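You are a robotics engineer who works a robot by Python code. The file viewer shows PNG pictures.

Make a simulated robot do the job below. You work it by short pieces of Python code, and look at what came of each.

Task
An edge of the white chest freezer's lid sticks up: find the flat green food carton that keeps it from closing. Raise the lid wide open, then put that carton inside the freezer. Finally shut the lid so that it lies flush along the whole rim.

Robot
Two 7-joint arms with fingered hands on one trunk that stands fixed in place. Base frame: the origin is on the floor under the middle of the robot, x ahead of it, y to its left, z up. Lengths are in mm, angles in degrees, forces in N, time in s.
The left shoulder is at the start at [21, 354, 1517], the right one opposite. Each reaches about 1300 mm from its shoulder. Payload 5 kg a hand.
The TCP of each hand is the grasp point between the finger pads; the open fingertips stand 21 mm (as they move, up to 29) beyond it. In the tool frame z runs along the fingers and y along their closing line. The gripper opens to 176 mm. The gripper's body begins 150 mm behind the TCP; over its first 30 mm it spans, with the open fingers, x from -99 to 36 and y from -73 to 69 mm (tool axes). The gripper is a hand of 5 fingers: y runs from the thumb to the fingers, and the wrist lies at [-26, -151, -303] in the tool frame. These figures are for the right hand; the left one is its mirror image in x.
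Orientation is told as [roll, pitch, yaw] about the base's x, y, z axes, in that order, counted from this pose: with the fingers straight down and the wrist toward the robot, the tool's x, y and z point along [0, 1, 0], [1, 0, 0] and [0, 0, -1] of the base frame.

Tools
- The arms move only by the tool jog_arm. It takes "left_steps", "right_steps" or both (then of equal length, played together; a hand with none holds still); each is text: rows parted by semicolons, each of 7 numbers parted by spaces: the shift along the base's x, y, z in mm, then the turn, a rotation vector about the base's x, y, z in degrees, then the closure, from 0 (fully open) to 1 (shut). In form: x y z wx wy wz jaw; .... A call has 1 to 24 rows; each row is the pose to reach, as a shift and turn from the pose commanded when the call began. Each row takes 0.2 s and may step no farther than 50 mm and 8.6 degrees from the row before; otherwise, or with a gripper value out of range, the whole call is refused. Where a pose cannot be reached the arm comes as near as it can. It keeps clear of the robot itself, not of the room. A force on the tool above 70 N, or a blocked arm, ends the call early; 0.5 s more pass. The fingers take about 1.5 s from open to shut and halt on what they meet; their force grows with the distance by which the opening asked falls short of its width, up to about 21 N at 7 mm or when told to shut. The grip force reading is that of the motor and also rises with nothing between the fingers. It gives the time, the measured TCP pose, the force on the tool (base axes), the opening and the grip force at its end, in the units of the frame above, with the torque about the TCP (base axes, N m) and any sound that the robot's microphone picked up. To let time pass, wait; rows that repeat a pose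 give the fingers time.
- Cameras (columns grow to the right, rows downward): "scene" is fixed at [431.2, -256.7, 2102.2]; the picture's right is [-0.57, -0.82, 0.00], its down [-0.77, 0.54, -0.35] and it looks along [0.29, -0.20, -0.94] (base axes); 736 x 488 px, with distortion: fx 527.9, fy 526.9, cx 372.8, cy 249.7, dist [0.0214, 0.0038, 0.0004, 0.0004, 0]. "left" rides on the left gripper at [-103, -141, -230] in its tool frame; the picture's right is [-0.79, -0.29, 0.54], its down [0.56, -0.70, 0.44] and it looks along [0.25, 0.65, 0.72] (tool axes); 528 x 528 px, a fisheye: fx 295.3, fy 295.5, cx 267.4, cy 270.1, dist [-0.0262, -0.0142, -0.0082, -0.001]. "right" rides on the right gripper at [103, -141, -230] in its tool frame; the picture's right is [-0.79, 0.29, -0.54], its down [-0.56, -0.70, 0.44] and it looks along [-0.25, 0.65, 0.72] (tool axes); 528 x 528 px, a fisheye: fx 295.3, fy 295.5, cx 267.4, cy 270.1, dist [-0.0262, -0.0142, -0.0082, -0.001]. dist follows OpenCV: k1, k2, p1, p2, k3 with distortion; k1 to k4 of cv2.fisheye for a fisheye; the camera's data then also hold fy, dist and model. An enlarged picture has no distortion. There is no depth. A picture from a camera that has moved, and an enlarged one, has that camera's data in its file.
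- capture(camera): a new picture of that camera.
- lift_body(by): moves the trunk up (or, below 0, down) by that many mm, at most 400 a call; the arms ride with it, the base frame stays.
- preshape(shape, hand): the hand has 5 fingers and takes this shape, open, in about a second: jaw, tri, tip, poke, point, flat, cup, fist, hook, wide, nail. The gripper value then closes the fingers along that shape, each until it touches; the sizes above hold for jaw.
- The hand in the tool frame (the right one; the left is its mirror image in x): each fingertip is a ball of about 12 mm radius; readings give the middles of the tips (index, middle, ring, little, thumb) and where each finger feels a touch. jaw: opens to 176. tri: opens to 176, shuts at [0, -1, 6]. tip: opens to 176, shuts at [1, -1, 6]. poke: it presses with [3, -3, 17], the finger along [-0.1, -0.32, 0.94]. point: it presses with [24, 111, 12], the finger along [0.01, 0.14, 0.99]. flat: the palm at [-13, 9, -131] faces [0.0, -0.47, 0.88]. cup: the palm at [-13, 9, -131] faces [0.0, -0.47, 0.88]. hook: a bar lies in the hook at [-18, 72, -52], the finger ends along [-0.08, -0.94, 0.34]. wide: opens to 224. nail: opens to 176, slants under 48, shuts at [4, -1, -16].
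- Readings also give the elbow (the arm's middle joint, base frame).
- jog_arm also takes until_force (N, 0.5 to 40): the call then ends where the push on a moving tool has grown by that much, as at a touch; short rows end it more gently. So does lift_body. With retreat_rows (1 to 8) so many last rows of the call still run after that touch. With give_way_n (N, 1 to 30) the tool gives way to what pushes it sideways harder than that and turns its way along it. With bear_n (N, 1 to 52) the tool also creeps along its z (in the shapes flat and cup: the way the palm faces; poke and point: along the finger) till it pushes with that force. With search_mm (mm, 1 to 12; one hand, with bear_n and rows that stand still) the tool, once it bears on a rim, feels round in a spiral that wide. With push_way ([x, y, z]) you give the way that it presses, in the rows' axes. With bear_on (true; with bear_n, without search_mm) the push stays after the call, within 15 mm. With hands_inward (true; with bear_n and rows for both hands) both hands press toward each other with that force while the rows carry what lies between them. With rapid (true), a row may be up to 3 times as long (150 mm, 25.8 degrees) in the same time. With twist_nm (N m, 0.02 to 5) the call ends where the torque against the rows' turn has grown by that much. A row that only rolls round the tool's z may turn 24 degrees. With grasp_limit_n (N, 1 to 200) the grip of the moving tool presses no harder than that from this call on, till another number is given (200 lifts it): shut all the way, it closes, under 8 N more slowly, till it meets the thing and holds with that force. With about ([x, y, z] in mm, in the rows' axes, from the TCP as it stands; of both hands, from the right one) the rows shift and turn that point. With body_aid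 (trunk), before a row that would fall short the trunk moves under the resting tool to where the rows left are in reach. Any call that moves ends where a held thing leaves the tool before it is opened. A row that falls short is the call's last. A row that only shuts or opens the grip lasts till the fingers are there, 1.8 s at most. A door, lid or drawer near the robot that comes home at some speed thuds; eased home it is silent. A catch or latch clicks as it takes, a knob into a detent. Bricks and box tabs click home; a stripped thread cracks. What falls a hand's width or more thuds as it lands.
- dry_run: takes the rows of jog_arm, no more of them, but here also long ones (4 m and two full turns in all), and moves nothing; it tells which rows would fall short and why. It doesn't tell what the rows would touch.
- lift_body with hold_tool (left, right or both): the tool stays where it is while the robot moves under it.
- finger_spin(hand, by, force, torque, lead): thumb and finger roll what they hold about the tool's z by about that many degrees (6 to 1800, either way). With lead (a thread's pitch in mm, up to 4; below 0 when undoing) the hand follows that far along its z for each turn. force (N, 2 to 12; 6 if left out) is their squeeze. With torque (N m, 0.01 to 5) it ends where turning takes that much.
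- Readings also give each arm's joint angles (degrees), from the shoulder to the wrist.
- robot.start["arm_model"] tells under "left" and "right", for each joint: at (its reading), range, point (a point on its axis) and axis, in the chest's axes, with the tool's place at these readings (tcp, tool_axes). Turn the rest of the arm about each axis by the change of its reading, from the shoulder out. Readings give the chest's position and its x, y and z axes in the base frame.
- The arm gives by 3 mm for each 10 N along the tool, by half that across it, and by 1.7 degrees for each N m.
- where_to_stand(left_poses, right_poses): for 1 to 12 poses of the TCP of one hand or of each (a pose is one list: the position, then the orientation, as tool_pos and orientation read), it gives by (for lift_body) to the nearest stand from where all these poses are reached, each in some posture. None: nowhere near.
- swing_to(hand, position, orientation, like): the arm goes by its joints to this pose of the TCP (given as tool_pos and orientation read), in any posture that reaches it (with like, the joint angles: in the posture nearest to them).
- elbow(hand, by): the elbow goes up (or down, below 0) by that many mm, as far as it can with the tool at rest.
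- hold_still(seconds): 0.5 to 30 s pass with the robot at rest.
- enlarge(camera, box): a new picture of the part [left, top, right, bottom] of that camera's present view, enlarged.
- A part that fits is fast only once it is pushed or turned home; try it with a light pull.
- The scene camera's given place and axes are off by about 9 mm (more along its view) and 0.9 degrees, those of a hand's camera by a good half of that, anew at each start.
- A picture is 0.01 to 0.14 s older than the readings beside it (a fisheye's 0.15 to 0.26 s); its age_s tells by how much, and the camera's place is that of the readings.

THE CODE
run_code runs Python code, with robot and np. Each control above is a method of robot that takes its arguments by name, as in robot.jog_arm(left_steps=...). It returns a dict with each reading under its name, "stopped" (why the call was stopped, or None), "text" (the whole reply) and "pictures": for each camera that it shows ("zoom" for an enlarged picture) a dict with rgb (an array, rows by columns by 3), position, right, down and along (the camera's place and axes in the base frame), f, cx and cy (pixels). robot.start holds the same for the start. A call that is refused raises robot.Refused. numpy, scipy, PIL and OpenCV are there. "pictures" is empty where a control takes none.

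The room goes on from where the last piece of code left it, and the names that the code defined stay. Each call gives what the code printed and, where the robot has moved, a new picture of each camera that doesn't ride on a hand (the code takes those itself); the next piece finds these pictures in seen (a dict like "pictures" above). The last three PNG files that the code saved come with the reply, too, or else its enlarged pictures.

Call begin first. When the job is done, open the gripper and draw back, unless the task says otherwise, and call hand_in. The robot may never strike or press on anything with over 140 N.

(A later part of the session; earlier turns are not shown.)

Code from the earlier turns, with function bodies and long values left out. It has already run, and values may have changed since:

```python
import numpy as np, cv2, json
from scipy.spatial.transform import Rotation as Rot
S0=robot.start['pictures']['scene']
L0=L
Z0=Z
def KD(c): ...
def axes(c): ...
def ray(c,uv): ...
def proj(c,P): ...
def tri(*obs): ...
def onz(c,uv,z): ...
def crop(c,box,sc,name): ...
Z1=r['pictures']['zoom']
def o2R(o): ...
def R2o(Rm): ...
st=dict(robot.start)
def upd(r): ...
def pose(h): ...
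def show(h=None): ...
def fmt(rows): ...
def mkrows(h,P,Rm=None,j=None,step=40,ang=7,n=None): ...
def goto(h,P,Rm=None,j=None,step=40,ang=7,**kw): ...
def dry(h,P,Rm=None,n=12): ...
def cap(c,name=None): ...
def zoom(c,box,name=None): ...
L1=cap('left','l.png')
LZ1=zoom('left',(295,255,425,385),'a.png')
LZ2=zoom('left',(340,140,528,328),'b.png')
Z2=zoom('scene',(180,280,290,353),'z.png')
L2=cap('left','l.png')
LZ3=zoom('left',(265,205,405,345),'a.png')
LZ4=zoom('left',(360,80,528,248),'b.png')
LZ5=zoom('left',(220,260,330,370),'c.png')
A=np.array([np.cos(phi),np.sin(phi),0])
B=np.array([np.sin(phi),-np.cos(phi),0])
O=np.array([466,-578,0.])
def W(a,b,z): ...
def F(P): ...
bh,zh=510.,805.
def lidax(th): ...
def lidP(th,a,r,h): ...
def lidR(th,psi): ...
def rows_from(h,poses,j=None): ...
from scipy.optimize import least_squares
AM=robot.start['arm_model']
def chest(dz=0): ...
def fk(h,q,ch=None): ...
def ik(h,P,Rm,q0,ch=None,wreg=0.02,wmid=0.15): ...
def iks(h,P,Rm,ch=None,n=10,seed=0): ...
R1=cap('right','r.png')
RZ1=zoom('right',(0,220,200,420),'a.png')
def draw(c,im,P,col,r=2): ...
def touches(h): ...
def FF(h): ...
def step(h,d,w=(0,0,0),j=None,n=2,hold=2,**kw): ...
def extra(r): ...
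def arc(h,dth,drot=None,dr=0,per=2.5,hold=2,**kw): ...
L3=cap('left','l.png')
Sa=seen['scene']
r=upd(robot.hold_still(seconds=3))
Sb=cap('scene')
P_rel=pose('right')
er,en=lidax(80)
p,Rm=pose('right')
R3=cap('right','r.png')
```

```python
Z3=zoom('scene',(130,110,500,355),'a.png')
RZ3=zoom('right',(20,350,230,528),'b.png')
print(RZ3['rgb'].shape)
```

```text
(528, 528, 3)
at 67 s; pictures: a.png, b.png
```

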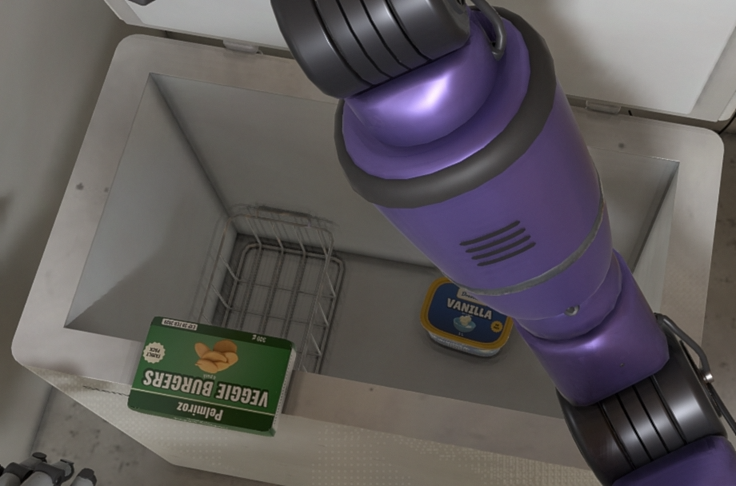

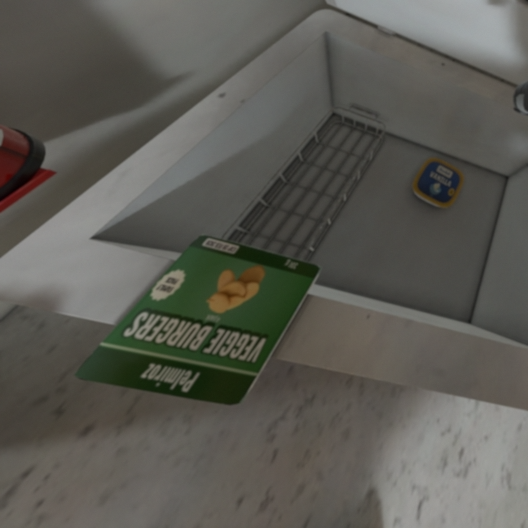

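```python
def T(*o): P,e=tri(*o); return F(P),e
print('inner BL',T((Z3,(150,73)),(RZ3,(326,33))),F(onz(Z3,(150,73),792)),F(onz(RZ3,(326,33),792)))
print('inner FL',T((Z3,(64,327)),(RZ3,(91,238))),F(onz(Z3,(64,327),792)),F(onz(RZ3,(91,238),792)))
print('inner BR',F(onz(Z3,(679,161),792)),F(onz(R3,(279,441),792)))
print('inner FR',F(onz(Sa,(434,325),792)) )
print('floor BL',T((Z3,(238,232)),(RZ3,(334,113))))
for z in (100,150,200,250,300,350): print(z,'BL',F(onz(Z3,(238,232),z)),F(onz(RZ3,(334,113),z)),'BR',F(onz(RZ3,(508,176),z)),'FR',F(onz(RZ3,(471,320),z)),'basket R',F(onz(Z3,(345,262),z)))
print('tub',T((Z3,(465,324)),(RZ3,(435,188))))
print('carton',[F(onz(Z3,uv,824)) for uv in [(127,405),(272,431),(294,342),(152,316)]])
print('carton',[F(onz(RZ3,uv,824)) for uv in [(75,377),(241,405),(320,266),(198,235)]])
print([T((Z3,u),(RZ3,v)) for u,v in zip([(127,405),(272,431),(294,342),(152,316)],[(75,377),(241,405),(320,266),(198,235)])])
```

```text
inner BL (array([ 706.8,  316.4, 1030. ]), [1.3, 1.3]) [821.4 442.9 792. ] [806.9 416.1 792. ]
inner FL (array([780.5,  37.1, 859.4]), [4.1, 4.1]) [816.7  52.7 792. ] [804.6  34.  792. ]
inner BR [ 55.7 448.6 792. ] [ 50.  427.1 792. ]
inner FR [102.5  56.8 792. ]
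floor BL (array([733.3, 344.2, 474.8]), [0.6, 0.6])
100 BL [857.2 481.9 100. ] [822.8 433.1 100. ] BR [ 15.4 456.4 100. ] FR [  1.5  47.1 100. ] basket R [623.7 459.5 100. ]
150 BL [840.8 463.5 150. ] [810.7 421.3 150. ] BR [ 30.3 443.8 150. ] FR [ 16.8  48.2 150. ] basket R [613.  441.6 150. ]
200 BL [824.3 445.  200. ] [798.7 409.5 200. ] BR [ 45.2 431.2 200. ] FR [ 32.3  49.2 200. ] basket R [602.4 423.8 200. ]
250 BL [807.9 426.6 250. ] [786.7 397.7 250. ] BR [ 60.1 418.6 250. ] FR [ 47.6  50.3 250. ] basket R [591.7 405.9 250. ]
300 BL [791.4 408.3 300. ] [774.7 385.8 300. ] BR [ 75. 406. 300.] FR [ 63.   51.4 300. ] basket R [581.1 388.1 300. ]
350 BL [775.  389.9 350. ] [762.8 374.  350. ] BR [ 89.9 393.5 350. ] FR [ 78.3  52.4 350. ] basket R [570.5 370.2 350. ]
tub (array([334.6, 282.7, 387.9]), [2.8, 2.8])
carton [array([691. , -37.1, 824. ]), array([505.3, -34.2, 824. ]), array([507.6,  82.2, 824. ]), array([695.5,  81. , 824. ])]
carton [array([677.8, -55.1, 824. ]), array([495.2, -50.4, 824. ]), array([502.6,  69.7, 824. ]), array([685.2,  63.8, 824. ])]
[(array([665.1, -46.3, 882.2]), [3.4, 3.4]), (array([493.4, -42.5, 872.5]), [0.2, 0.2]), (array([499.4,  71.1, 863.1]), [1.5, 1.5]), (array([668.5,  64.4, 888.9]), [1.9, 1.9])]
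at 67 s; pictures: none, as the robot has not moved
```

```python
goto('left',[700,330,1150],o2R([0,-40,-40]))
goto('right',W(330,200,1350),lidR(65,15))
TR=[(0,[22.0,0.4,1516.8],np.array(robot.start['chest axes']).T)]
def logtr():
    cp,cR=chest(); TR.append((st['trunk travel left (down, up)'],cp,cR)); print(st['trunk travel left (down, up)'],cp,'pitch %.1f'%np.degrees(np.arcsin(-cR[2,0])))
logtr()
for by in (-100,-100):
    r=upd(robot.lift_body(by=by)); logtr(); show(); print(extra(r))
```

```text
left t 70.3 pos [695.9, 329.1, 1153.3] ori [0.0, -40.0, -40.1] F [0.2, 0.2, -0.3] T [0.01, -0.02, 0.0] w 176.0 gf 0.0 elb [101.5, 842.6, 1277.6] J [26.0, 79.1, -29.2, 129.0, 67.1, -15.8, 12.5] stop None
ERR 5.3 ["left joints allow a turn about the tool's z of: [0.0, 0.0]"]
right t 71.5 pos [844.8, -492.3, 1351.3] ori [15.4, -25.5, -46.1] F [0.7, 1.2, -1.6] T [-0.04, 0.13, -0.1] w 141.8 gf 0.1 elb [436.1, -519.6, 1132.4] J [57.0, 20.4, -11.8, 116.2, -10.2, -113.0, 40.8] stop None
[-524.0, 277.0] [2.700e+01 8.000e-01 1.366e+03] pitch 2.2
[-424.0, 377.0] [ 3.2200e+01 -6.0000e-01  1.2657e+03] pitch 4.1
left t 73.3 pos [698.1, 329.1, 1054.3] ori [0.4, -39.7, -40.4] F [-0.4, 0.0, 1.2] T [0.05, -0.05, 0.1] w 176.0 gf 0.0 elb [108.0, 839.6, 1177.1] J [25.4, 79.4, -26.4, 129.9, 65.6, -16.4, 13.8] stop None
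right t 73.3 pos [839.9, -495.4, 1256.3] ori [15.4, -25.1, -46.0] F [-0.8, -1.0, -0.1] T [0.07, -0.12, 0.05] w 141.8 gf 0.1 elb [460.1, -418.3, 1010.5] J [57.9, 7.5, -1.7, 117.1, -23.0, -110.6, 25.4] stop None
[]
[-324.0, 477.0] [4.4700e+01 1.0000e-01 1.1666e+03] pitch 7.5
left t 75.0 pos [699.0, 329.1, 953.1] ori [0.5, -39.8, -40.4] F [-0.6, -0.8, 0.5] T [0.02, -0.02, 0.06] w 176.0 gf 0.1 elb [108.5, 842.3, 1085.9] J [24.5, 81.2, -23.0, 131.6, 63.0, -15.2, 17.0] stop None
right t 75.0 pos [839.5, -493.9, 1154.3] ori [15.4, -25.1, -46.0] F [-1.3, 0.6, 1.5] T [-0.02, -0.07, -0.01] w 141.8 gf 0.0 elb [478.5, -333.4, 906.2] J [61.4, -3.0, 5.6, 118.9, -32.5, -106.7, 14.1] stop None
[]
at 75 s; pictures: scene
```

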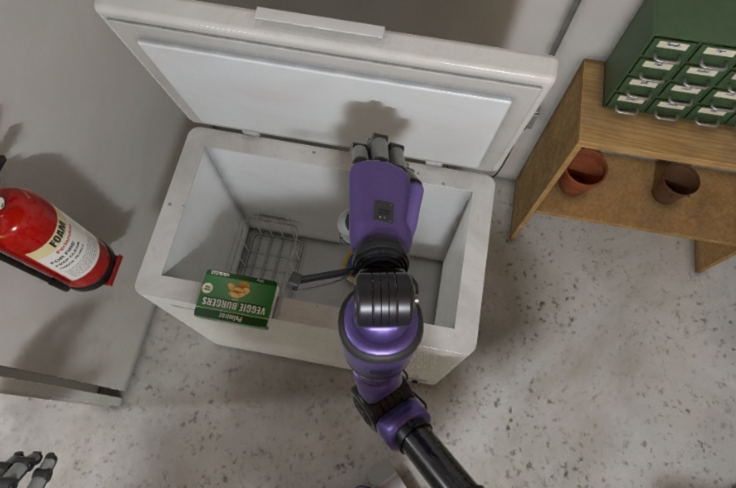

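```python
r=upd(robot.elbow(hand='right',by=350)); show('right'); print(extra(r), F(st['right_elbow']))
```

```text
right t 80.3 pos [841.3, -494.5, 1155.3] ori [15.4, -25.2, -46.0] F [1.0, 0.8, 1.4] T [-0.01, 0.25, -0.03] w 141.8 gf 0.0 elb [326.2, -760.9, 1245.9] J [111.7, 58.8, -84.0, 118.9, 40.5, -99.5, 96.5] stop None
[] [-227.6   34.5 1245.9]
at 80 s; pictures: scene
```

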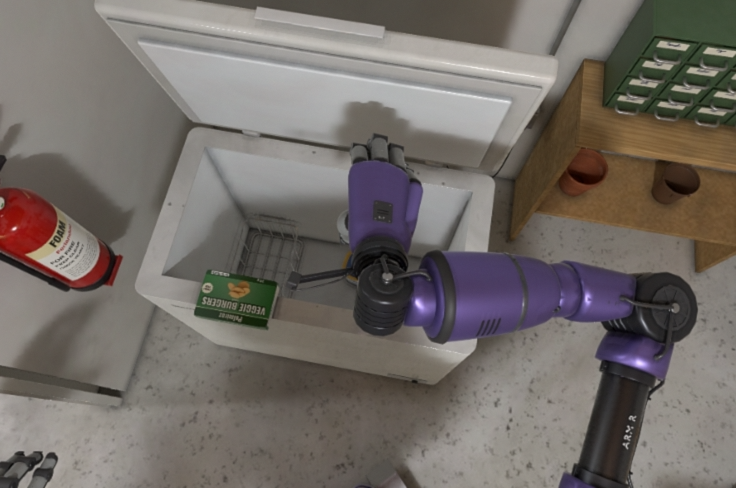

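```python
np.set_printoptions(suppress=True)
goto('right',W(330,230,1100),lidR(80,20))
r=upd(robot.lift_body(by=-100)); logtr(); show(); print(extra(r),F(st['right_elbow']),F(st['left_elbow']))
```

```text
right t 82.1 pos [864.5, -514.6, 1094.4] ori [19.9, -10.1, -46.0] F [-0.5, -0.4, -1.3] T [0.01, 0.01, 0.03] w 141.8 gf 0.1 elb [306.5, -779.7, 1223.0] J [106.3, 62.3, -80.6, 110.6, 51.9, -88.5, 95.1] stop None
ERR 5.8 ["right joints allow a turn about the tool's z of: [100.0, -230.0]"]
[-229.0, 572.0] [  63.3    0.6 1070.6] pitch 12.0
left t 83.9 pos [697.8, 329.4, 854.8] ori [0.4, -39.6, -40.1] F [-1.1, -0.2, 0.2] T [0.05, -0.02, 0.07] w 176.0 gf 0.1 elb [115.0, 848.8, 1014.2] J [20.9, 84.1, -16.9, 133.8, 56.4, -13.0, 24.4] stop None
right t 83.9 pos [862.6, -516.4, 996.8] ori [20.1, -9.6, -45.9] F [0.6, -0.3, 2.2] T [0.02, -0.02, -0.04] w 141.8 gf 0.1 elb [374.0, -740.3, 972.5] J [78.5, 53.1, -36.3, 113.4, 38.5, -105.2, 80.5] stop None
[] [-178.9   52.8  972.5] [  738.7 -1270.2  1014.2]
at 84 s; pictures: scene
```

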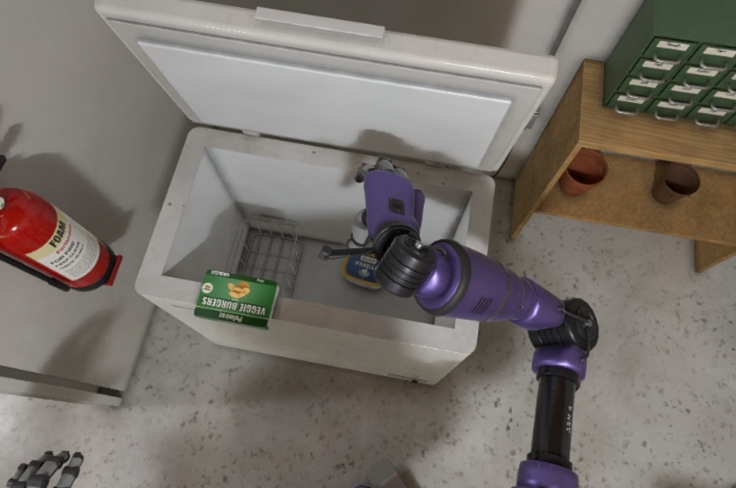

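```python
r=upd(robot.lift_body(by=150)); logtr(); show('right')
zs=np.array([1516.8,1366.,1265.7,1166.6,1070.6,970,870]); xs=np.array([22,26,32.2,44.7,63.3,90,125]); ps_=np.array([1,2.2,4.1,7.5,12,18,26])
def chz(z): return np.array([np.interp(-z,-zs,xs),0,z]),Rot.from_euler('y',np.interp(-z,-zs,ps_),degrees=True).as_matrix()
ZF=200.
def Fv(P): P=np.atleast_2d(P)-O; return np.c_[P@A,P@B,P[:,2]]
def boxd(p,lo,hi):
    d=np.maximum(np.array(lo)-p,p-np.array(hi)); return np.linalg.norm(np.maximum(d,0),axis=1)+np.minimum(d.max(1),0)
def sdf(P,th=80):
    p=Fv(P)
    d=[boxd(p,(-3,0,0),(875,57,793)),boxd(p,(-3,440,0),(875,503,793)),boxd(p,(-3,0,0),(57,503,793)),boxd(p,(812,0,0),(875,503,793))]
    t=np.radians(th); r_=-(p[:,1]-bh)*np.cos(t)+(p[:,2]-zh)*np.sin(t); h_=(p[:,1]-bh)*np.sin(t)+(p[:,2]-zh)*np.cos(t)
    d.append(boxd(np.c_[p[:,0],r_,h_],(-3,0,-35),(875,515,60)))
    return np.min(d,0)
def spheres(h,q,ch=None,open_=60):
    P,Rm,pts=fk(h,q,ch); off=np.array([20,0,-10.]); P=P+off
    S=[];sg=1 if h=='right' else -1
    for s in np.linspace(0.3,1,8): S.append((*(pts[1]+(pts[3]-pts[1])*s),48 if s<0.85 else 65))
    u=(pts[5]-pts[4]); Lf=np.linalg.norm(u); u/=Lf
    for s in np.linspace(-100,Lf,14): S.append((*(pts[4]+u*s+off*max(0,(s+100)/(Lf+100))),47 if s<60 else (64 if s<Lf-40 else 55)))
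    for p,r_ in [((103,-141,-230),28),((40,-148,-265),15),((-26,-110,-250),50),((-26,-70,-200),50),((0,-20,-150),45),((-55,-20,-150),45),((10,30+open_/3,-100),25),((-70,30+open_/3,-100),25),((10,open_+10,-45),15),((-75,open_+10,-55),15),((10,open_,6),13),((-48,open_,0),13),((0,-open_,5),13),((0,-open_*0.6-45,-70),25)]:
        S.append((*(P+Rm@(np.array(p)*[sg,1,1])),r_))
    return np.array(S),P,Rm,pts
def clear(h,q,ch=None,open_=60,th=80):
    S,P,Rm,pts=spheres(h,q,ch,open_); return sdf(S[:,:3],th)-S[:,3]
from scipy.optimize import minimize
rg=np.array(AM['right']['range'])
for cz in (1170,1100,1030,960,900):
  for tilt in (0,25):
    ch=chz(cz); best=None
    for q0 in ([90,50,-90,70,0,0,0],[100,30,-130,70,0,0,60],[90,60,-90,70,90,-20,0]):
        cons=[{'type':'ineq','fun':lambda q:(clear('right',q,ch,90)-15)/10},{'type':'ineq','fun':lambda q:(-fk('right',q,ch)[1][2,2]-np.cos(np.radians(tilt+2)))*100}]
        s=minimize(lambda q:fk('right',q,ch)[0][2]/10,q0,constraints=cons,bounds=[(a+5,b-5) for a,b in rg],method='SLSQP',options={'maxiter':80})
        if clear('right',s.x,ch,90).min()>13 and (best is None or s.fun<best.fun): best=s
    if best is not None:
        S,P,Rm,pts=spheres('right',best.x,ch); print(cz,tilt,'TCP',F(P),R2o(Rm).round(),'q',best.x.round(),'elb',F(pts[3]),'wr',F(pts[5]))
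```

```text
[-379.0, 422.0] [  37.3   -0.3 1220.9] pitch 5.5
right t 86.2 pos [863.1, -516.4, 1144.8] ori [20.0, -9.9, -45.9] F [0.3, -1.0, -0.8] T [0.06, 0.01, 0.04] w 141.8 gf 0.0 elb [400.1, -651.8, 1035.6] J [62.8, 37.9, -18.6, 110.0, 21.8, -111.5, 64.2] stop None
1170 0 TCP [384.2 254.6 341.6] [-0.  2. 35.] q [  75.   25. -142.   32.   15.   26.   93.] elb [ 22.4 -29.  972.5] wr [227.5 242.6 659.6]
1170 25 TCP [-136.8 -417.  -139.6] [ -1.  27. -51.] q [   8.   -4.  105.   13. -106.    7.   52.] elb [-147.5 -450.6  670. ] wr [-173.  -429.8  208.9]
1100 0 TCP [ -85.4 -295.5 -180.1] [ -0.   2. -40.] q [  12.    4. -115.    9.  157.   39.   -4.] elb [-139.6 -446.1  600.1] wr [-139.7 -446.2  137.8]
1100 25 TCP [-748.4 -173.3   64.7] [ -5.  26. -66.] q [ 165.  142. -142.    7.   89.  -35.  -51.] elb [-461.2 -304.5  744.1] wr [-762.8 -187.2  413.9]
1030 0 TCP [436.6 197.1 264. ] [-0.  2. 49.] q [  93.   29. -142.   52.    7.   23.   88.] elb [ 32.8  25.6 917.2] wr [284.8 220.2 582. ]
1030 25 TCP [-439.2 -337.3 -152.5] [-3. 26. 34.] q [ 165.  142.  132.   50. -131.   -9.  153.] elb [-452.  -350.2  658.9] wr [-458.8 -344.2  196.6]
960 0 TCP [-632.1 -195.8   -0.9] [-0.  2. 48.] q [ 165.  142. -142.   14.  101.  -81. -161.] elb [-470.8 -313.8  626.9] wr [-784.5 -175.   317. ]
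960 25 TCP [ -99.4 -407.2 -351.1] [  -5.   26. -175.] q [ 17.  -4.  70.   9. 140.  15. -38.] elb [-113.8 -421.1  460.4] wr [-113.7 -421.2   -1.9]
900 0 TCP [-123.7 -529.4 -379.6] [ -0.   2. 140.] q [  25.    3. -129.    9.  -13.   31.    1.] elb [ -98.6 -406.5  400.5] wr [ -98.6 -406.5  -61.8]
900 25 TCP [ -84.2 -392.6 -411. ] [  -5.   26. -157.] q [  25.    4. -121.    9.  -84.   10.    1.] elb [ -98.6 -406.5  400.5] wr [ -98.6 -406.5  -61.8]
at 86 s; pictures: scene
```

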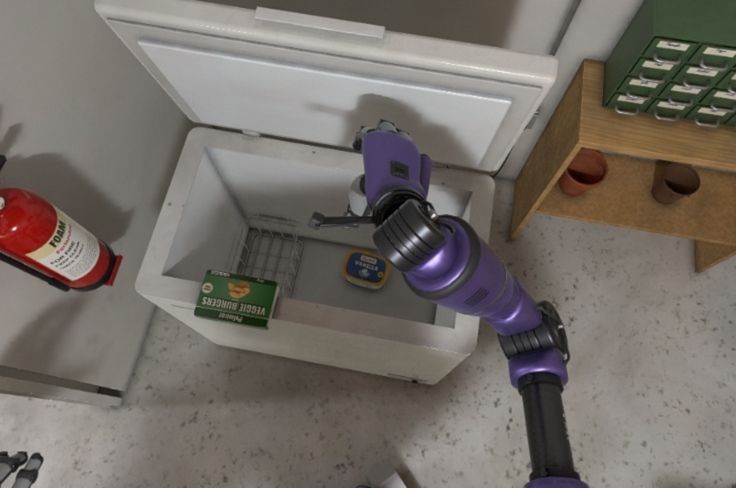

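```python
for cz in (1170,1100,1030,970,910):
  for tilt in (0,25):
    ch=chz(cz); best=None
    for q0 in ([75,25,-142,32,15,26,93],[93,29,-142,52,7,23,88],[100,30,-130,60,60,-20,0]):
        cons=[{'type':'ineq','fun':lambda q:(clear('right',q,ch,70)-15)/10},{'type':'ineq','fun':lambda q:(-fk('right',q,ch)[1][2,2]-np.cos(np.radians(tilt+2)))*100},
              {'type':'ineq','fun':lambda q:(Fv(fk('right',q,ch)[0])[0,:2]-100)/10}]
        s=minimize(lambda q:fk('right',q,ch)[0][2]/10,q0,constraints=cons,bounds=[(a+5,b-5) for a,b in rg],method='SLSQP',options={'maxiter':80})
        if clear('right',s.x,ch,70).min()>13 and Fv(fk('right',s.x,ch)[0])[0,:2].min()>90 and (best is None or s.fun<best.fun): best=s
    if best is not None:
        S,P,Rm,pts=spheres('right',best.x,ch); print(cz,tilt,'TCP',F(P),R2o(Rm).round(),'q',best.x.round(),'elb',F(pts[3]),'wr',F(pts[5]))
```

```text
1170 0 TCP [384.3 254.3 341.6] [-0.  2. 35.] q [  75.   25. -142.   32.   15.   26.   93.] elb [ 22.1 -28.4 973.5] wr [227.6 241.7 659.6]
1170 25 TCP [241.9 255.4 310.3] [-5. 26. 77.] q [  75.   25. -142.   32.  -25.   39.   84.] elb [ 22.  -28.3 973.7] wr [227.6 241.5 659.5]
1100 0 TCP [404.9 213.6 291. ] [-0.  2. 41.] q [  84.   28. -142.   46.   14.   21.   88.] elb [ 19.7   3.6 949.5] wr [249.2 216.  608.9]
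1100 25 TCP [263.5 229.9 259.6] [-5. 26. 83.] q [  84.   28. -142.   46.  -34.   34.   87.] elb [ 19.7   3.6 949.4] wr [249.2 216.  608.8]
1030 0 TCP [436.5 196.3 264. ] [-0.  2. 49.] q [  93.   29. -142.   52.    7.   23.   88.] elb [ 32.7  25.7 917.3] wr [284.8 219.9 582. ]
1030 25 TCP [299.1 234.3 232.7] [-5. 26. 91.] q [  93.   29. -142.   52.  -38.   36.   84.] elb [ 32.8  25.6 917.1] wr [284.8 220.3 581.9]
970 0 TCP [464.7 171.9 242.4] [-0.  2. 57.] q [ 101.   29. -142.   58.    1.   25.   89.] elb [ 45.5  43.5 892. ] wr [319.1 213.3 560.3]
970 25 TCP [333.5 220.3 211. ] [ -5.  26. 103.] q [ 101.   29. -142.   60.  -43.   37.   81.] elb [ 44.   44.4 894.7] wr [319.2 206.3 560.2]
910 0 TCP [480.5 273.1 217. ] [-0.  2. -4.] q [ 111.   30. -142.   70.   52.  -22.   88.] elb [ 57.9  64.2 873. ] wr [354.7 170.5 534.9]
910 25 TCP [369.1 184.3 185.7] [ -5.  26. -17.] q [ 111.   30. -142.   70.   95.  -38.   58.] elb [ 57.8  64.2 873. ] wr [354.7 170.5 534.9]
at 86 s; pictures: none, as the robot has not moved
```

```python
r=upd(robot.elbow(hand='right',by=250)); show('right')
goto('right',W(560,170,1000),o2R([0,5,-10]))
print(F(st['right_elbow']))
R4=cap('right','r.png'); print(F(R4['position']))
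```

```text
right t 89.7 pos [862.6, -514.4, 1147.1] ori [20.0, -10.1, -45.9] F [0.1, -0.6, 0.1] T [-0.04, -0.07, -0.03] w 141.8 gf 0.1 elb [295.5, -778.5, 1292.8] J [110.1, 62.3, -87.5, 110.1, 53.5, -86.0, 96.6] stop None
right t 91.6 pos [986.1, -315.7, 1003.4] ori [-0.2, 5.1, -10.4] F [-1.2, -1.7, 2.1] T [0.12, -0.27, -0.07] w 141.8 gf 0.1 elb [475.0, -594.1, 1281.4] J [101.1, 32.8, -89.4, 74.1, 68.2, -75.6, 53.9] stop None
ERR 5.6 ["right joints allow a turn about the tool's z of: [70.0, -80.0]"]
[  -4.7   17.8 1281.4]
[ 570.9   13.6 1243.4]
at 92 s; pictures: scene, r.png
```

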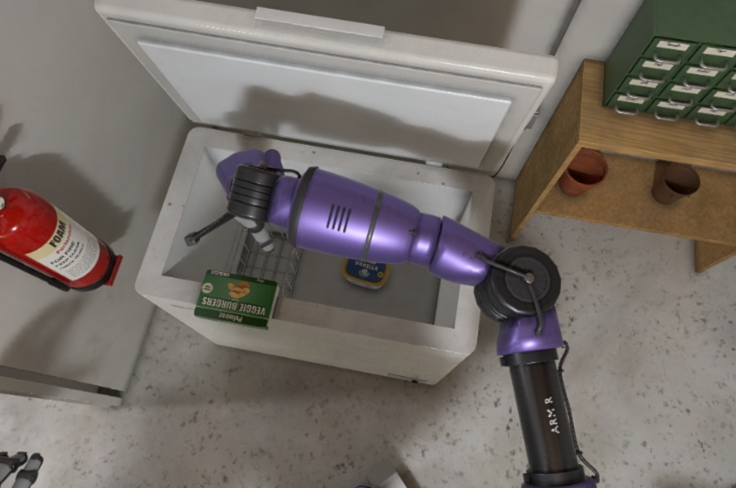

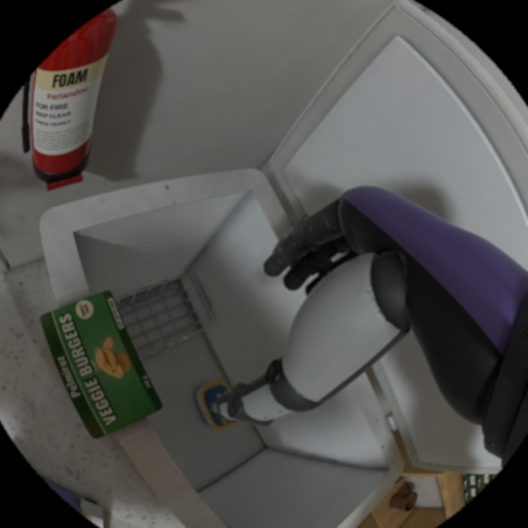

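```python
RZ4=zoom('right',(140,340,340,528),'a.png')
RZ5=zoom('right',(25,255,225,455),'b.png')
Z4=zoom('scene',(320,220,480,326),'c.png')
print('floor BR',T((R4,(267,448)),(RZ3,(508,176))))
print('floor FR',T((R4,(199,492)),(RZ3,(471,320))))
for z in (150,200,250,300): print(z,F(onz(R4,(267,448),z)),F(onz(R4,(181,279),z)))
print('inner',[F(onz(R4,uv,793)) for uv in [(75,232),(251,191),(388,469)]])
print('carton',[F(onz(R4,uv,825)) for uv in [(41,318),(93,437),(162,407),(110,291)]])
```

```text
floor BR (array([ 42.5, 459.4, 143.6]), [19.8, 19.8])
floor FR (array([ 63.7,  81.8, 217.9]), [40.5, 40.5])
150 [ 59.6 470.7 150. ] [852.4 475.8 150. ]
200 [ 83.  449.8 200. ] [839.5 454.6 200. ]
250 [106.4 428.8 250. ] [826.7 433.4 250. ]
300 [129.8 407.9 300. ] [813.8 412.3 300. ]
inner [array([822.1,  51.8, 793. ]), array([831.7, 440.9, 793. ]), array([ 80.2, 436.2, 793. ])]
carton [array([692. , -39.9, 825. ]), array([517.5, -36.9, 825. ]), array([516.5,  77.1, 825. ]), array([695.8,  76.5, 825. ])]
at 92 s; pictures: a.png, b.png, c.png
```

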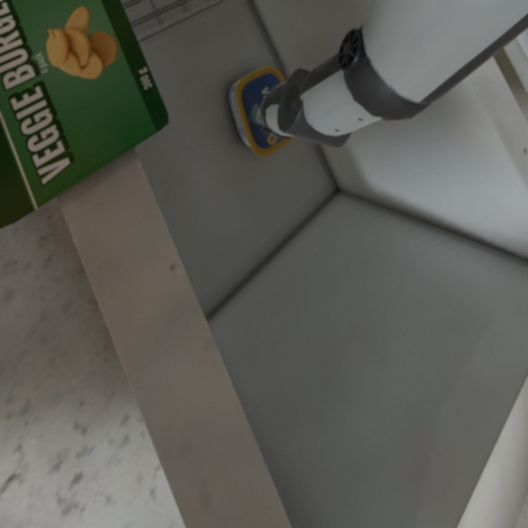

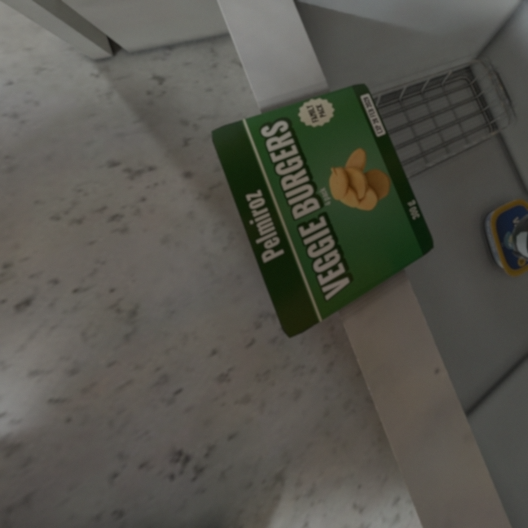

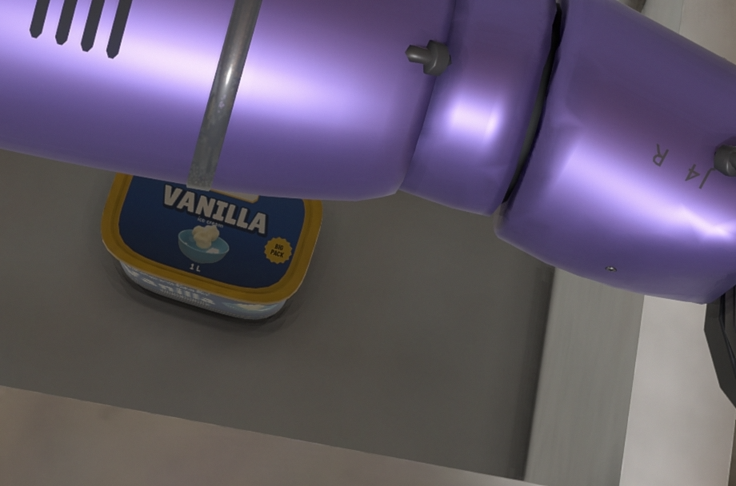

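```python
pics={'S0':(S0,S0,0),'Z0':(Z0,S0,0),'Z1':(Z1,S0,0),'Z2':(Z2,S0,0),'Z3':(Z3,S0,0),'L0':(L0,L0,1),'LZ1':(LZ1,L1,1),'LZ2':(LZ2,L1,1),'LZ3':(LZ3,L2,1),'LZ4':(LZ4,L2,1),'LZ5':(LZ5,L2,1),
 'RZ1':(RZ1,R1,2),'R3':(R3,R3,2),'RZ3':(RZ3,R3,2),'R4':(R4,R4,2),'RZ4':(RZ4,R4,2),'RZ5':(RZ5,R4,2)}
obs=[('iBL','Z3',150,73),('iBL','RZ3',326,33),('iBL','R4',251,191),('iBL','LZ5',170,243),
('iFL','Z3',64,327),('iFL','RZ3',91,238),('iFL','R4',75,232),
('iBR','Z3',679,161),('iBR','R3',279,441),('iBR','R4',388,469),
('iFR','LZ2',306,243),('iFR','LZ4',261,410),('iFR','S0',454,328),
('fBL','Z3',238,232),('fBL','RZ3',334,113),('fBR','RZ3',508,176),('fBR','RZ4',338,190),('fBR','S0',443,262),
('cFL','Z2',96,229),('cFL','LZ1',120,375),('cFL','LZ3',74,400),('cFL','RZ3',75,377),('cFL','RZ5',212,131),('cFL','RZ1',190,70),
('cFR','Z2',575,315),('cFR','LZ1',359,205),('cFR','LZ3',403,172),('cFR','RZ3',241,405),('cFR','RZ5',286,338),('cFR','RZ1',341,136),
('cBR','LZ1',279,148),('cBR','RZ3',320,266),('cBR','RZ5',435,249),('cBR','Z3',294,342),('cBR','RZ1',359,130),
('cBL','LZ1',78,290),('cBL','LZ3',66,358),('cBL','RZ3',198,235),('cBL','RZ5',365,83),('cBL','Z3',152,316),
('bFL','LZ1',148,412),('bFL','LZ3',117,461),('bFL','RZ1',167.5,96),('bFR','LZ1',386,243),('bFR','LZ3',447,232),('bFR','RZ1',326,161.5),('bFR','Z2',585,334)]
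def corr(c,par,e):
    Ap=axes(par); dR=Rot.from_rotvec(Ap@np.radians(e[:3])).as_matrix(); c2=dict(c)
    for k in ('right','down','along'): c2[k]=dR@c[k]
    c2['position']=c['position']+Ap@e[3:]; return c2
def model(x):
    a0,b0,yw,Wi,Di,zr,zf,ca,cb,cy,cw,cd,ct=x[18:]
    def P(a,b,z,a0=a0,b0=b0,yw=yw):
        t=np.radians(yw); return W(a0+a*np.cos(t)-b*np.sin(t),b0+a*np.sin(t)+b*np.cos(t),z)
    C=lambda sa,sb,z:P(sa*cw/2,sb*cd/2,z,ca,cb,cy)
    return {'iFR':P(0,0,zr),'iFL':P(Wi,0,zr),'iBL':P(Wi,Di,zr),'iBR':P(0,Di,zr),'fBL':P(Wi,Di,zf),'fBR':P(0,Di,zf),
     'cFL':C(1,-1,zr+ct),'cFR':C(-1,-1,zr+ct),'cBL':C(1,1,zr+ct),'cBR':C(-1,1,zr+ct),'bFL':C(1,-1,zr),'bFR':C(-1,-1,zr)}
def res(x):
    M=model(x); out=[]
    for n,p,u,v in obs:
        c,par,i=pics[p]; c2=corr(c,par,x[6*i:6*i+6]); o,d=ray(c2,(u,v)); out+=list(np.cross(M[n]-o,d)/(2.0 if n[0]!='f' else 4))
    out+=list(x[:18]/np.array([.55]*3+[5,5,8]+([.35]*3+[3]*3)*2)); return np.array(out)
x0=np.r_[np.zeros(18),55,55,0,760,390,793,200,599,22,0,187,117,33]
s=least_squares(res,x0,loss='soft_l1'); XB=s.x
print(XB[:18].reshape(3,6).round(2)); print({k:F(v) for k,v in model(XB).items()}); print(XB[18:].round(1))
e=np.linalg.norm(res(XB)[:-18].reshape(-1,3),axis=1)*2; print([(o[0],o[1],round(x,1)) for o,x in zip(obs,e) if x>3.5], e.mean())
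def CS(c): return corr(c,S0,XB[:6])
def CL(c,par=None): return corr(c,c if par is None else par,XB[6:12])
def CR(c,par=None): return corr(c,c if par is None else par,XB[12:18])
print('tub',T((CS(Z3),(465,324)),(CR(RZ3,R3),(435,188))),T((CS(Z4),(258,300)),(CR(RZ4,R4),(252,152))))
for z in (270,): print([F(onz(CS(Z4),uv,z)) for uv in [(105,245),(285,297),(322,205)]], F(onz(CS(Z4),(250,317),XB[24])))
print('outer',[F(onz(CS(Z3),uv,XB[23])) for uv in [(400,428),(40,270),(718,220),(170,38)]])
```

```text
[[ -0.68  -0.12  -0.13 -19.01   0.43  13.42]
 [ -0.83  -0.56   1.04  -0.59   8.2    0.17]
 [  0.18  -0.18   0.73 -16.87   0.12  -2.46]]
{'iFR': array([ 74. ,  42.4, 784.1]), 'iFL': array([832.6,  34.6, 784.1]), 'iBL': array([836.5, 418.8, 784.1]), 'iBR': array([ 77.9, 426.6, 784.1]), 'fBL': array([836.5, 418.8, 172.9]), 'fBR': array([ 77.9, 426.6, 172.9]), 'cFL': array([706.1, -54.9, 817.1]), 'cFR': array([523.8, -52.2, 817.1]), 'cBL': array([707.8,  61.9, 817.1]), 'cBR': array([525.5,  64.6, 817.1]), 'bFL': array([706.1, -54.9, 784.1]), 'bFR': array([523.8, -52.2, 784.1])}
[ 74.   42.4  -0.6 758.6 384.2 784.1 172.9 615.8   4.9  -0.8 182.3 116.9
  32.9]
[('iBL', 'R4', np.float64(9.1)), ('iBL', 'LZ5', np.float64(15.6)), ('iFL', 'R4', np.float64(5.2)), ('iBR', 'R3', np.float64(5.6)), ('iBR', 'R4', np.float64(12.3)), ('iFR', 'LZ4', np.float64(14.5)), ('fBL', 'Z3', np.float64(4.6)), ('fBR', 'RZ3', np.float64(4.2)), ('fBR', 'RZ4', np.float64(10.7)), ('cFR', 'RZ3', np.float64(3.6)), ('cFR', 'RZ5', np.float64(4.8)), ('cBR', 'RZ1', np.float64(6.4)), ('cBL', 'LZ3', np.float64(4.1))] 3.467015175699231
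tub (array([357.8, 293.8, 279. ]), [2.3, 2.3]) (array([311.8, 268.7, 238.9]), [2.0, 2.0])
[array([436.9, 278.6, 270. ]), array([290. , 264.3, 270. ]), array([275.6, 344.1, 270. ])] [318.8 269.8 172.9]
outer [array([372.7, -10.7, 784.1]), array([888.7, 103.3, 784.1]), array([ 13.8, 349.8, 784.1]), array([824. , 480.2, 784.1])]
at 92 s; pictures: none, as the robot has not moved
```

```python
upd(robot.hold_still(seconds=1))
R5=cap('right'); print(R4['position'],R5['position'],RZ5['position'],R3['position'],RZ3['position'],L2['position'],LZ3['position'],L1['position'],LZ1['position'],R1['position'],RZ1['position'])
RZ6=zoom('right',(30,150,290,410),'a.png'); RZ7=zoom('right',(230,370,430,528),'b.png'); RZ8=zoom('right',(25,275,195,445),'c.png')
```

```text
[ 886.1 -191.2 1243.4] [ 886.2 -191.9 1240. ] [ 886.1 -191.2 1243.4] [ 853.5 -313.3 1600.3] [ 853.5 -313.3 1600.3] [569.5 229.4 923.4] [569.5 229.4 923.4] [ 494.2  279.1 1189.3] [ 494.2  279.1 1189.3] [530.8  -2.9 893.4] [530.8  -2.9 893.4]
at 93 s; pictures: scene, a.png, b.png, c.png
```

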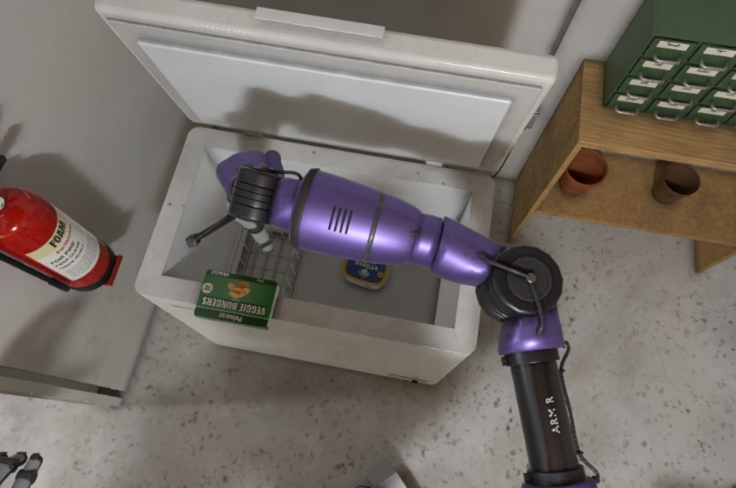

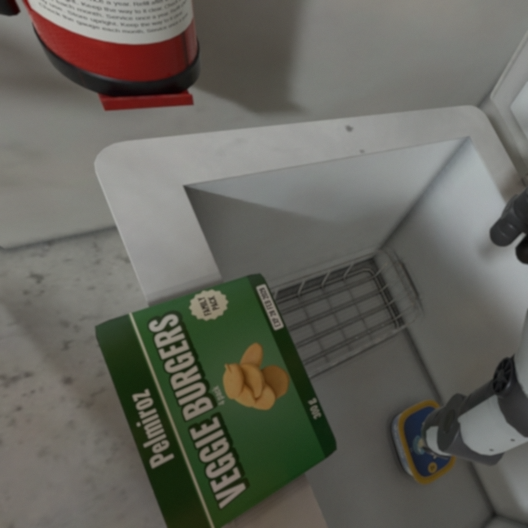

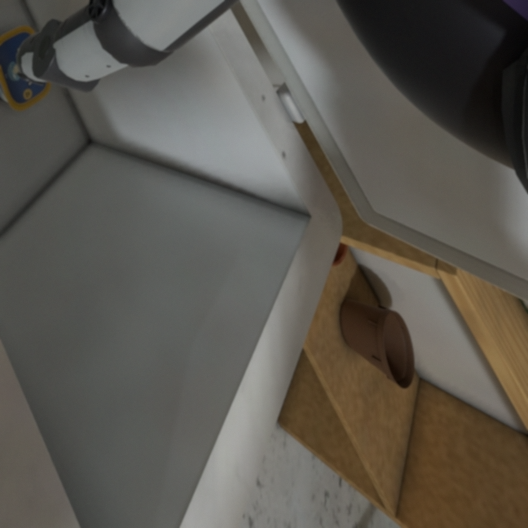

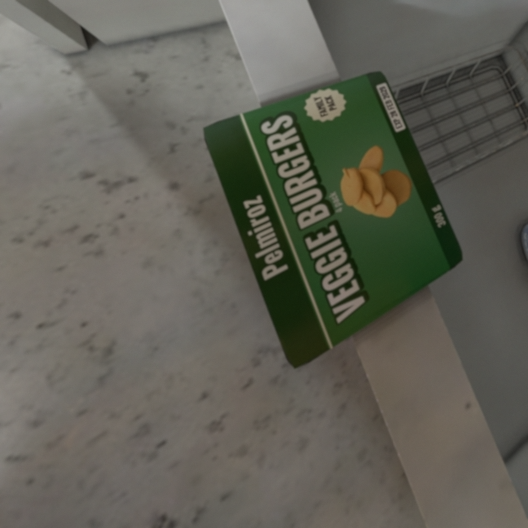

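```python
pics.update({'RZ6':(RZ6,R5,2),'RZ7':(RZ7,R5,2),'RZ8':(RZ8,R5,2),'L3':(L3,L3,1)})
obs=[o for o in obs if o[1] not in('R4','RZ4','RZ5','LZ5','R3','RZ3') and o[:2]!=('iFR','LZ4')]
obs+=[('iFL','RZ6',183,186),('iBL','RZ6',470,137),('cFL','RZ6',95,326),('cBL','RZ6',260,273),('cBR','RZ6',338,448),('iBR','RZ7',311,216),('fBR','RZ7',91,142),
 ('cFL','RZ8',203,129),('cFR','RZ8',293,368),('cBR','RZ8',464,258),('cBL','RZ8',381,70),('cFL','L0',427,335.5+4),('cFR','L0',485,348)][:-2]
loose={'LZ1':0,'LZ2':0,'LZ3':1,'LZ4':1,'RZ1':2}
def res(x):
    M=model(x[:31]); out=[]
    for n,p,u,v in obs:
        c,par,i=pics[p]; e=x[6*i:6*i+6].copy()
        if p in loose: e=e+x[31+6*loose[p]:37+6*loose[p]]
        c2=corr(c,par,e); o,d=ray(c2,(u,v)); out+=list(np.cross(M[n]-o,d)/(1.5 if n[0]!='f' else 4))
    out+=list(x[:18]/np.array([.55]*3+[4,4,7]+([.35]*3+[3]*3)*2))+list(x[31:]/np.array(([.4]*3+[3]*3)*3)); return np.array(out)
s=least_squares(res,np.r_[x0,np.zeros(18)]); XB=s.x[:31]
print(XB[:18].reshape(3,6).round(2),s.x[31:].round(1)); print({k:F(v) for k,v in model(XB).items()}); print(XB[18:].round(1))
e=np.linalg.norm(res(s.x)[:-36].reshape(-1,3),axis=1)*1.5; print([(o[0],o[1],round(float(x),1)) for o,x in zip(obs,e) if x>2.5], e.mean())
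print('tub',T((CS(Z4),(258,300)),(CR(RZ6,R5),(417,485))))
print([F(onz(CS(Z4),uv,XB[24]+70)) for uv in [(105,245),(285,297),(322,205)]], F(onz(CS(Z4),(250,317),XB[24])))
print('outer',[F(onz(CS(Z3),uv,XB[23])) for uv in [(400,428),(40,270),(718,220),(170,38)]],[F(onz(CR(RZ8,R5),uv,XB[23])) for uv in [(400,470),(240,55),(470,380),(320,40)]])
```

```text
[[-0.25  0.07 -0.56 -3.43 -0.3  -4.02]
 [-0.21 -0.07  0.26  2.62  1.42  2.31]
 [-0.06  0.15  0.08  0.77  0.36 -3.65]] [-0.3 -0.3  0.2  1.3  0.4  1.9  0.   0.2  0.1  1.3  1.1  0.4  0.5  0.1
 -0.1 -0.1  0.4 -0.5]
{'iFR': array([ 49.9,  56.1, 787. ]), 'iFL': array([817.4,  41.5, 787. ]), 'iBL': array([824.9, 433.4, 787. ]), 'iBR': array([ 57.3, 448. , 787. ]), 'fBL': array([824.9, 433.4, 183.3]), 'fBR': array([ 57.3, 448. , 183.3]), 'cFL': array([691.4, -47.3, 819.3]), 'cFR': array([507.6, -43.4, 819.3]), 'cBL': array([693.9,  71.4, 819.3]), 'cBR': array([510.1,  75.3, 819.3]), 'bFL': array([691.4, -47.3, 787. ]), 'bFR': array([507.6, -43.4, 787. ])}
[ 49.9  56.1  -1.1 767.7 392.  787.  183.3 600.8  14.   -1.2 183.8 118.7
  32.4]
[('cBR', 'RZ1', 3.5)] 1.0774389736493337
tub (array([287.6, 260.5, 322.5]), [0.5, 0.5])
[array([420.3, 301.4, 253.3]), array([270.4, 287.9, 253.3]), array([256.1, 369.8, 253.3])] [297.9 285.9 183.3]
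outer [array([353.8,  -0. , 787. ]), array([875.9, 111.9, 787. ]), array([ -7.6, 369.1, 787. ]), array([814.5, 495. , 787. ])] [array([398.3, -11.8, 787. ]), array([752.8, -17.2, 787. ]), array([416.9,  50.1, 787. ]), array([749.1,  39.3, 787. ])]
at 93 s; pictures: none, as the robot has not moved
```

```python
M_=model(XB); tubW=[onz(CS(Z4),uv,255) for uv in [(105,245),(285,297)]]
Popen_old=P_rel
phi=np.radians(45.1); A=np.array([np.cos(phi),np.sin(phi),0]); B=np.array([np.sin(phi),-np.cos(phi),0])
O=M_['iFR']*[1,1,0]-58*A-58*B
print(O,{k:F(v) for k,v in M_.items()},[F(t) for t in tubW],'rel',F(P_rel[0]))
print('basket',F(onz(CS(Z3),(345,262),185)),F(onz(CS(Z3),(333,228),290)))
bh=518.; ZR=787.; ZF=185.
def sdf(P,th=80):
    p=Fv(P)
    d=[boxd(p,(0,0,0),(884,58,ZR)),boxd(p,(0,450,0),(884,508,ZR)),boxd(p,(0,0,0),(58,508,ZR)),boxd(p,(826,0,0),(884,508,ZR)),
       boxd(p,(255,285,0),(440,430,275)),boxd(p,(600,58,0),(826,450,320))]
    t=np.radians(th); r_=-(p[:,1]-bh)*np.cos(t)+(p[:,2]-zh)*np.sin(t); h_=(p[:,1]-bh)*np.sin(t)+(p[:,2]-zh)*np.cos(t)
    d.append(boxd(np.c_[p[:,0],r_,h_],(0,0,-35),(884,520,60)))
    return np.min(d,0)
def cartpts(P,Rm,cx=-10,cz=10): return np.array([P+Rm@np.array([cx+sx*92,sy*59,cz+sz*16]) for sx in(-1,0,1) for sy in(-1,0,1) for sz in(-1,1)])
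def allclear(q,ch,cx=-10):
    S,P,Rm,pts=spheres('right',q,ch,85); C=cartpts(P,Rm,cx)
    return np.r_[sdf(S[:,:3])-S[:,3],sdf(C)],C,P,Rm,pts
for cz in (1050,1000,950):
  for tilt in (15,30):
    ch=chz(cz); outs=[]
    for q0 in ([93,29,-142,52,-38,36,84],[101,29,-142,58,1,25,89],[105,30,-142,65,95,-38,58],[105,30,-142,65,60,-38,-10]):
        def cf(x):
            c,C,P,Rm,pts=allclear(x[:7],ch); return np.r_[(c-x[7])/10,(-Rm[2,2]-np.cos(np.radians(tilt)))*100,(ZF-C[:,2].min())/10,(Fv(P)[0,:2]-100)/10]
        s=minimize(lambda x:-x[7]/10,list(q0)+[0],constraints=[{'type':'ineq','fun':cf}],bounds=[(a+4,b-4) for a,b in rg]+[(-100,100)],method='SLSQP',options={'maxiter':80})
        if cf(s.x).min()>-0.2:
            c,C,P,Rm,pts=allclear(s.x[:7],ch); print(cz,tilt,'clr %.0f'%s.x[7],'TCP',F(P).round(),R2o(Rm).round(),'q',s.x[:7].round(),'elb',F(pts[3]).round(),'wr',F(pts[5]).round())
```

```text
[ 458.8151506  -583.83873527    0.        ] {'iFR': array([ 58.,  58., 787.]), 'iFL': array([825.7,  58.1, 787. ]), 'iBL': array([825.6, 450.1, 787. ]), 'iBR': array([ 57.9, 450. , 787. ]), 'fBL': array([825.6, 450.1, 183.3]), 'fBR': array([ 57.9, 450. , 183.3]), 'cFL': array([701.4, -33.1, 819.3]), 'cFR': array([517.6, -32.7, 819.3]), 'cBL': array([701.6,  85.7, 819.3]), 'cBR': array([517.8,  86. , 819.3]), 'bFL': array([701.4, -33.1, 787. ]), 'bFR': array([517.6, -32.7, 787. ])} [array([423.5, 309.8, 255. ]), array([273.9, 293.5, 255. ])] rel [ 387.4  485.5 1294.3]
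basket [605.3 429.5 185. ] [621.5 454.9 290. ]
1050 15 clr -33 TCP [393. 217. 236.] [-13.   8.  68.] q [  84.   33. -127.   53.  -27.   22.   85.] elb [ -6.  23. 892.] wr [264. 206. 565.]
1050 15 clr -78 TCP [148. 141. 226.] [ -1.  15. -52.] q [ 33.  52. -52.  90.  29. -69.  91.] elb [-283.  -75.  753.] wr [120.  58. 568.]
1050 15 clr -39 TCP [303. 353. 170.] [  1.   3. -20.] q [  79.   27. -143.   39.   72.  -10.   80.] elb [ 23.  -5. 844.] wr [205. 231. 490.]
1050 15 clr -45 TCP [189. 396. 236.] [-11.  10. -20.] q [  87.   35. -143.   46.   88.  -22.   52.] elb [-22.  32. 910.] wr [163. 284. 571.]
1050 30 clr -2 TCP [364. 226. 253.] [-16.  26.  95.] q [  93.   28. -142.   59.  -41.   24.   80.] elb [ 41.  24. 946.] wr [302. 180. 598.]
1050 30 clr -78 TCP [367. 239. 251.] [-30.  -3.  39.] q [ 46.  44. -64.  76.  13. -26.  14.] elb [-185.  -53.  741.] wr [203.  81. 529.]
1050 30 clr -71 TCP [177. 185. 252.] [-15.  26.  61.] q [  97.   45. -143.   83.   72.  -19.  -12.] elb [-99.  56. 984.] wr [146. 121. 598.]
1000 15 clr 19 TCP [413. 184. 236.] [-13.   8.  98.] q [  96.   28. -143.   54.   -5.   38.   50.] elb [ 50.  35. 900.] wr [303. 231. 566.]
1000 15 clr 19 TCP [413. 184. 236.] [-13.   8.  98.] q [  96.   28. -143.   54.   -5.   38.   50.] elb [ 50.  35. 900.] wr [303. 231. 566.]
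1000 15 clr -21 TCP [418. 125. 220.] [-4.  3. 39.] q [  97.   35. -138.   77.   36.   -6.   59.] elb [ -4.  52. 910.] wr [272. 101. 542.]
1000 15 clr -82 TCP [155. 449. 236.] [-12.   9. -21.] q [ 64.  46. -68.  49.  47. -46.  33.] elb [-137.   11.  768.] wr [134. 327. 568.]
1000 30 clr 26 TCP [186. 226. 260.] [ 19.  21. 159.] q [ 100.   31. -143.   63.  -61.   62.   51.] elb [ 35.  45. 928.] wr [300. 200. 583.]
1000 30 clr 22 TCP [425. 188. 246.] [-18.  11.  92.] q [  99.   31. -143.   64.   -8.   24.   55.] elb [ 33.  45. 925.] wr [297. 191. 575.]
1000 30 clr -35 TCP [354. 348. 258.] [-26.  16.   3.] q [  97.   24. -142.   53.   76.  -34.   41.] elb [ 86.  22. 904.] wr [361. 207. 582.]
1000 30 clr -38 TCP [148. 423. 258.] [-25.  17. -10.] q [  97.   38. -143.   54.   81.  -33.   38.] elb [-29.  57. 914.] wr [185. 302. 586.]
950 15 clr 28 TCP [437. 184. 234.] [-10.   9.  89.] q [ 106.   30. -143.   63.  -13.   32.   68.] elb [ 54.  56. 898.] wr [332. 219. 567.]
950 15 clr 21 TCP [465. 169. 241.] [13.  7. 40.] q [ 104.   29. -143.   57.   -4.   28.  117.] elb [ 60.  52. 881.] wr [329. 240. 556.]
950 15 clr 12 TCP [488. 206. 224.] [10. 11. -2.] q [ 105.   28. -143.   65.   95.  -14.   52.] elb [ 69.  50. 892.] wr [353. 179. 550.]
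950 15 clr -81 TCP [105. 404. 228.] [ -5.  10. -34.] q [ 78.  61. -92.  70.  54. -45.  62.] elb [-225.   43.  811.] wr [ 72. 296. 563.]
950 30 clr 12 TCP [236. 166. 266.] [ 26.  15. 103.] q [ 101.   29. -143.   47.  -28.   73.   83.] elb [ 62.  48. 864.] wr [311. 300. 568.]
950 30 clr 21 TCP [464. 169. 246.] [16.  8. 41.] q [ 103.   28. -143.   53.   -2.   34.  117.] elb [ 66.  48. 873.] wr [331. 257. 557.]
950 30 clr 11 TCP [382. 155. 247.] [ -9.  29. -63.] q [ 103.   32. -129.   69.   93.  -58.   98.] elb [ 40.  58. 887.] wr [384. 160. 595.]
950 30 clr 8 TCP [175. 322. 251.] [-30.  -3. -54.] q [ 104.   31. -143.   70.   65.  -71.  104.] elb [ 41.  58. 888.] wr [312. 164. 529.]
at 93 s; pictures: none, as the robot has not moved
```

```python
def ik2(P,Rm,q0,ch=None,q3=None):
    P=np.array(P)-np.array([20,0,-10])
    def f(q):
        p,R_,pts=fk('right',q,ch)
        return np.r_[p-P,Rot.from_matrix(R_@Rm.T).as_rotvec(degrees=True)*5,0.01*(q-q0),0 if q3 is None else 0.2*(q[2]-q3)]
    s=least_squares(f,np.clip(q0,rg[:,0]+1.1,rg[:,1]-1.1),bounds=(rg[:,0]+1,rg[:,1]-1),max_nfev=60)
    return s.x,np.linalg.norm(s.fun[:6])
path=[(W(612,26,920),[0,0,-45],1220,-100),(W(612,26,810),[0,0,-45],1220,-100),(W(612,26,930),[0,0,-45],1220,-100),(W(520,150,930),[0,0,-10],1220,-110),(W(450,220,900),[0,0,30],1220,-125),(W(430,220,750),[0,0,60],1200,-135),(W(430,200,600),[-3,3,75],1150,-140),(W(430,190,450),[-6,6,85],1080,-140),(W(430,185,330),[-10,9,90],1010,-142),(W(430,185,236),[-11,9,90],970,-143)]
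for qs in ([100,35,-100,80,-90,70,-130],[100,35,-100,80,90,-70,50]):
    q=np.array(qs,float); print()
    for P,o,cz,q3 in path:
        ch=chz(cz); q,e=ik2(P,o2R(o),q,ch,q3); c=clear('right',q,ch,70); print(F(P),o,cz,q.round(),round(e,1),'clr',c.min().round(),c.argmin(),F(fk('right',q,ch)[2][3]).round())
```

```text
[612.  26. 920.] [0, 0, -45] 1220 [ 102.   18. -100.   81. -117.   95.  -72.] 0.0 clr 120.0 32 [ 123.  -37. 1279.]
[612.  26. 810.] [0, 0, -45] 1220 [  94.   17. -100.   80. -124.   92.  -70.] 0.0 clr 29.0 32 [ 129.  -37. 1205.]
[612.  26. 930.] [0, 0, -45] 1220 [ 103.   18. -100.   81. -116.   95.  -73.] 0.0 clr 129.0 32 [ 123.  -38. 1285.]
[520. 150. 930.] [0, 0, -10] 1220 [ 110.   39. -110.   91. -113.   64. -109.] 0.0 clr 129.0 34 [ -58.   23. 1317.]
[450. 220. 900.] [0, 0, 30] 1220 [ 107.   50. -110.   85.  -89.   43. -171.] 19.4 clr 128.0 29 [-154.   35. 1282.]
[430. 220. 750.] [0, 0, 60] 1200 [ 118.   43. -146.   93. -100.    9. -171.] 109.1 clr 75.0 28 [-110.   26. 1319.]
[430. 200. 600.] [-3, 3, 75] 1150 [ 111.   41. -146.   91. -117.    2. -171.] 118.4 clr -51.0 22 [ -76.   39. 1212.]
[430. 190. 450.] [-6, 6, 85] 1080 [ 100.   34. -146.   61. -163.  -38. -132.] 74.2 clr 54.0 15 [  -6.   42. 1048.]
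[430. 185. 330.] [-10, 9, 90] 1010 [ 103.   35. -146.   68. -163.  -27. -142.] 68.2 clr 17.0 14 [  0.  55. 969.]
[430. 185. 236.] [-11, 9, 90] 970 [ 101.   33. -146.   65. -163.  -27. -143.] 52.3 clr -8.0 10 [ 24.  55. 898.]

[612.  26. 920.] [0, 0, -45] 1220 [ 102.   18. -100.   81.   63.  -95.  108.] 0.0 clr 120.0 32 [ 123.  -37. 1279.]
[612.  26. 810.] [0, 0, -45] 1220 [  94.   17. -100.   80.   56.  -92.  110.] 0.0 clr 29.0 32 [ 128.  -37. 1205.]
[612.  26. 930.] [0, 0, -45] 1220 [ 103.   18. -100.   81.   64.  -95.  108.] 0.0 clr 129.0 32 [ 123.  -38. 1285.]
[520. 150. 930.] [0, 0, -10] 1220 [ 110.   39. -110.   91.   67.  -64.   71.] 0.0 clr 129.0 34 [ -58.   23. 1317.]
[450. 220. 900.] [0, 0, 30] 1220 [ 116.   47. -125.   81.  110.  -37.   -3.] 0.0 clr 119.0 29 [-132.   26. 1331.]
[430. 220. 750.] [0, 0, 60] 1200 [ 108.   40. -135.   65.  157.  -42.  -71.] 0.0 clr 97.0 21 [ -66.   32. 1262.]
[430. 200. 600.] [-3, 3, 75] 1150 [ 103.   35. -138.   60.  163.  -44.  -91.] 0.0 clr 75.0 28 [ -14.   32. 1166.]
[430. 190. 450.] [-6, 6, 85] 1080 [ 101.   32. -138.   58.  163.  -42. -102.] 0.0 clr 51.0 28 [  18.   36. 1055.]
[430. 185. 330.] [-10, 9, 90] 1010 [ 104.   31. -141.   63.  163.  -35. -109.] 0.0 clr 35.0 28 [ 32.  47. 974.]
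[430. 185. 236.] [-11, 9, 90] 970 [ 101.   31. -139.   60.  163.  -33. -112.] 0.1 clr 13.0 10 [ 39.  50. 893.]
at 93 s; pictures: none, as the robot has not moved
```

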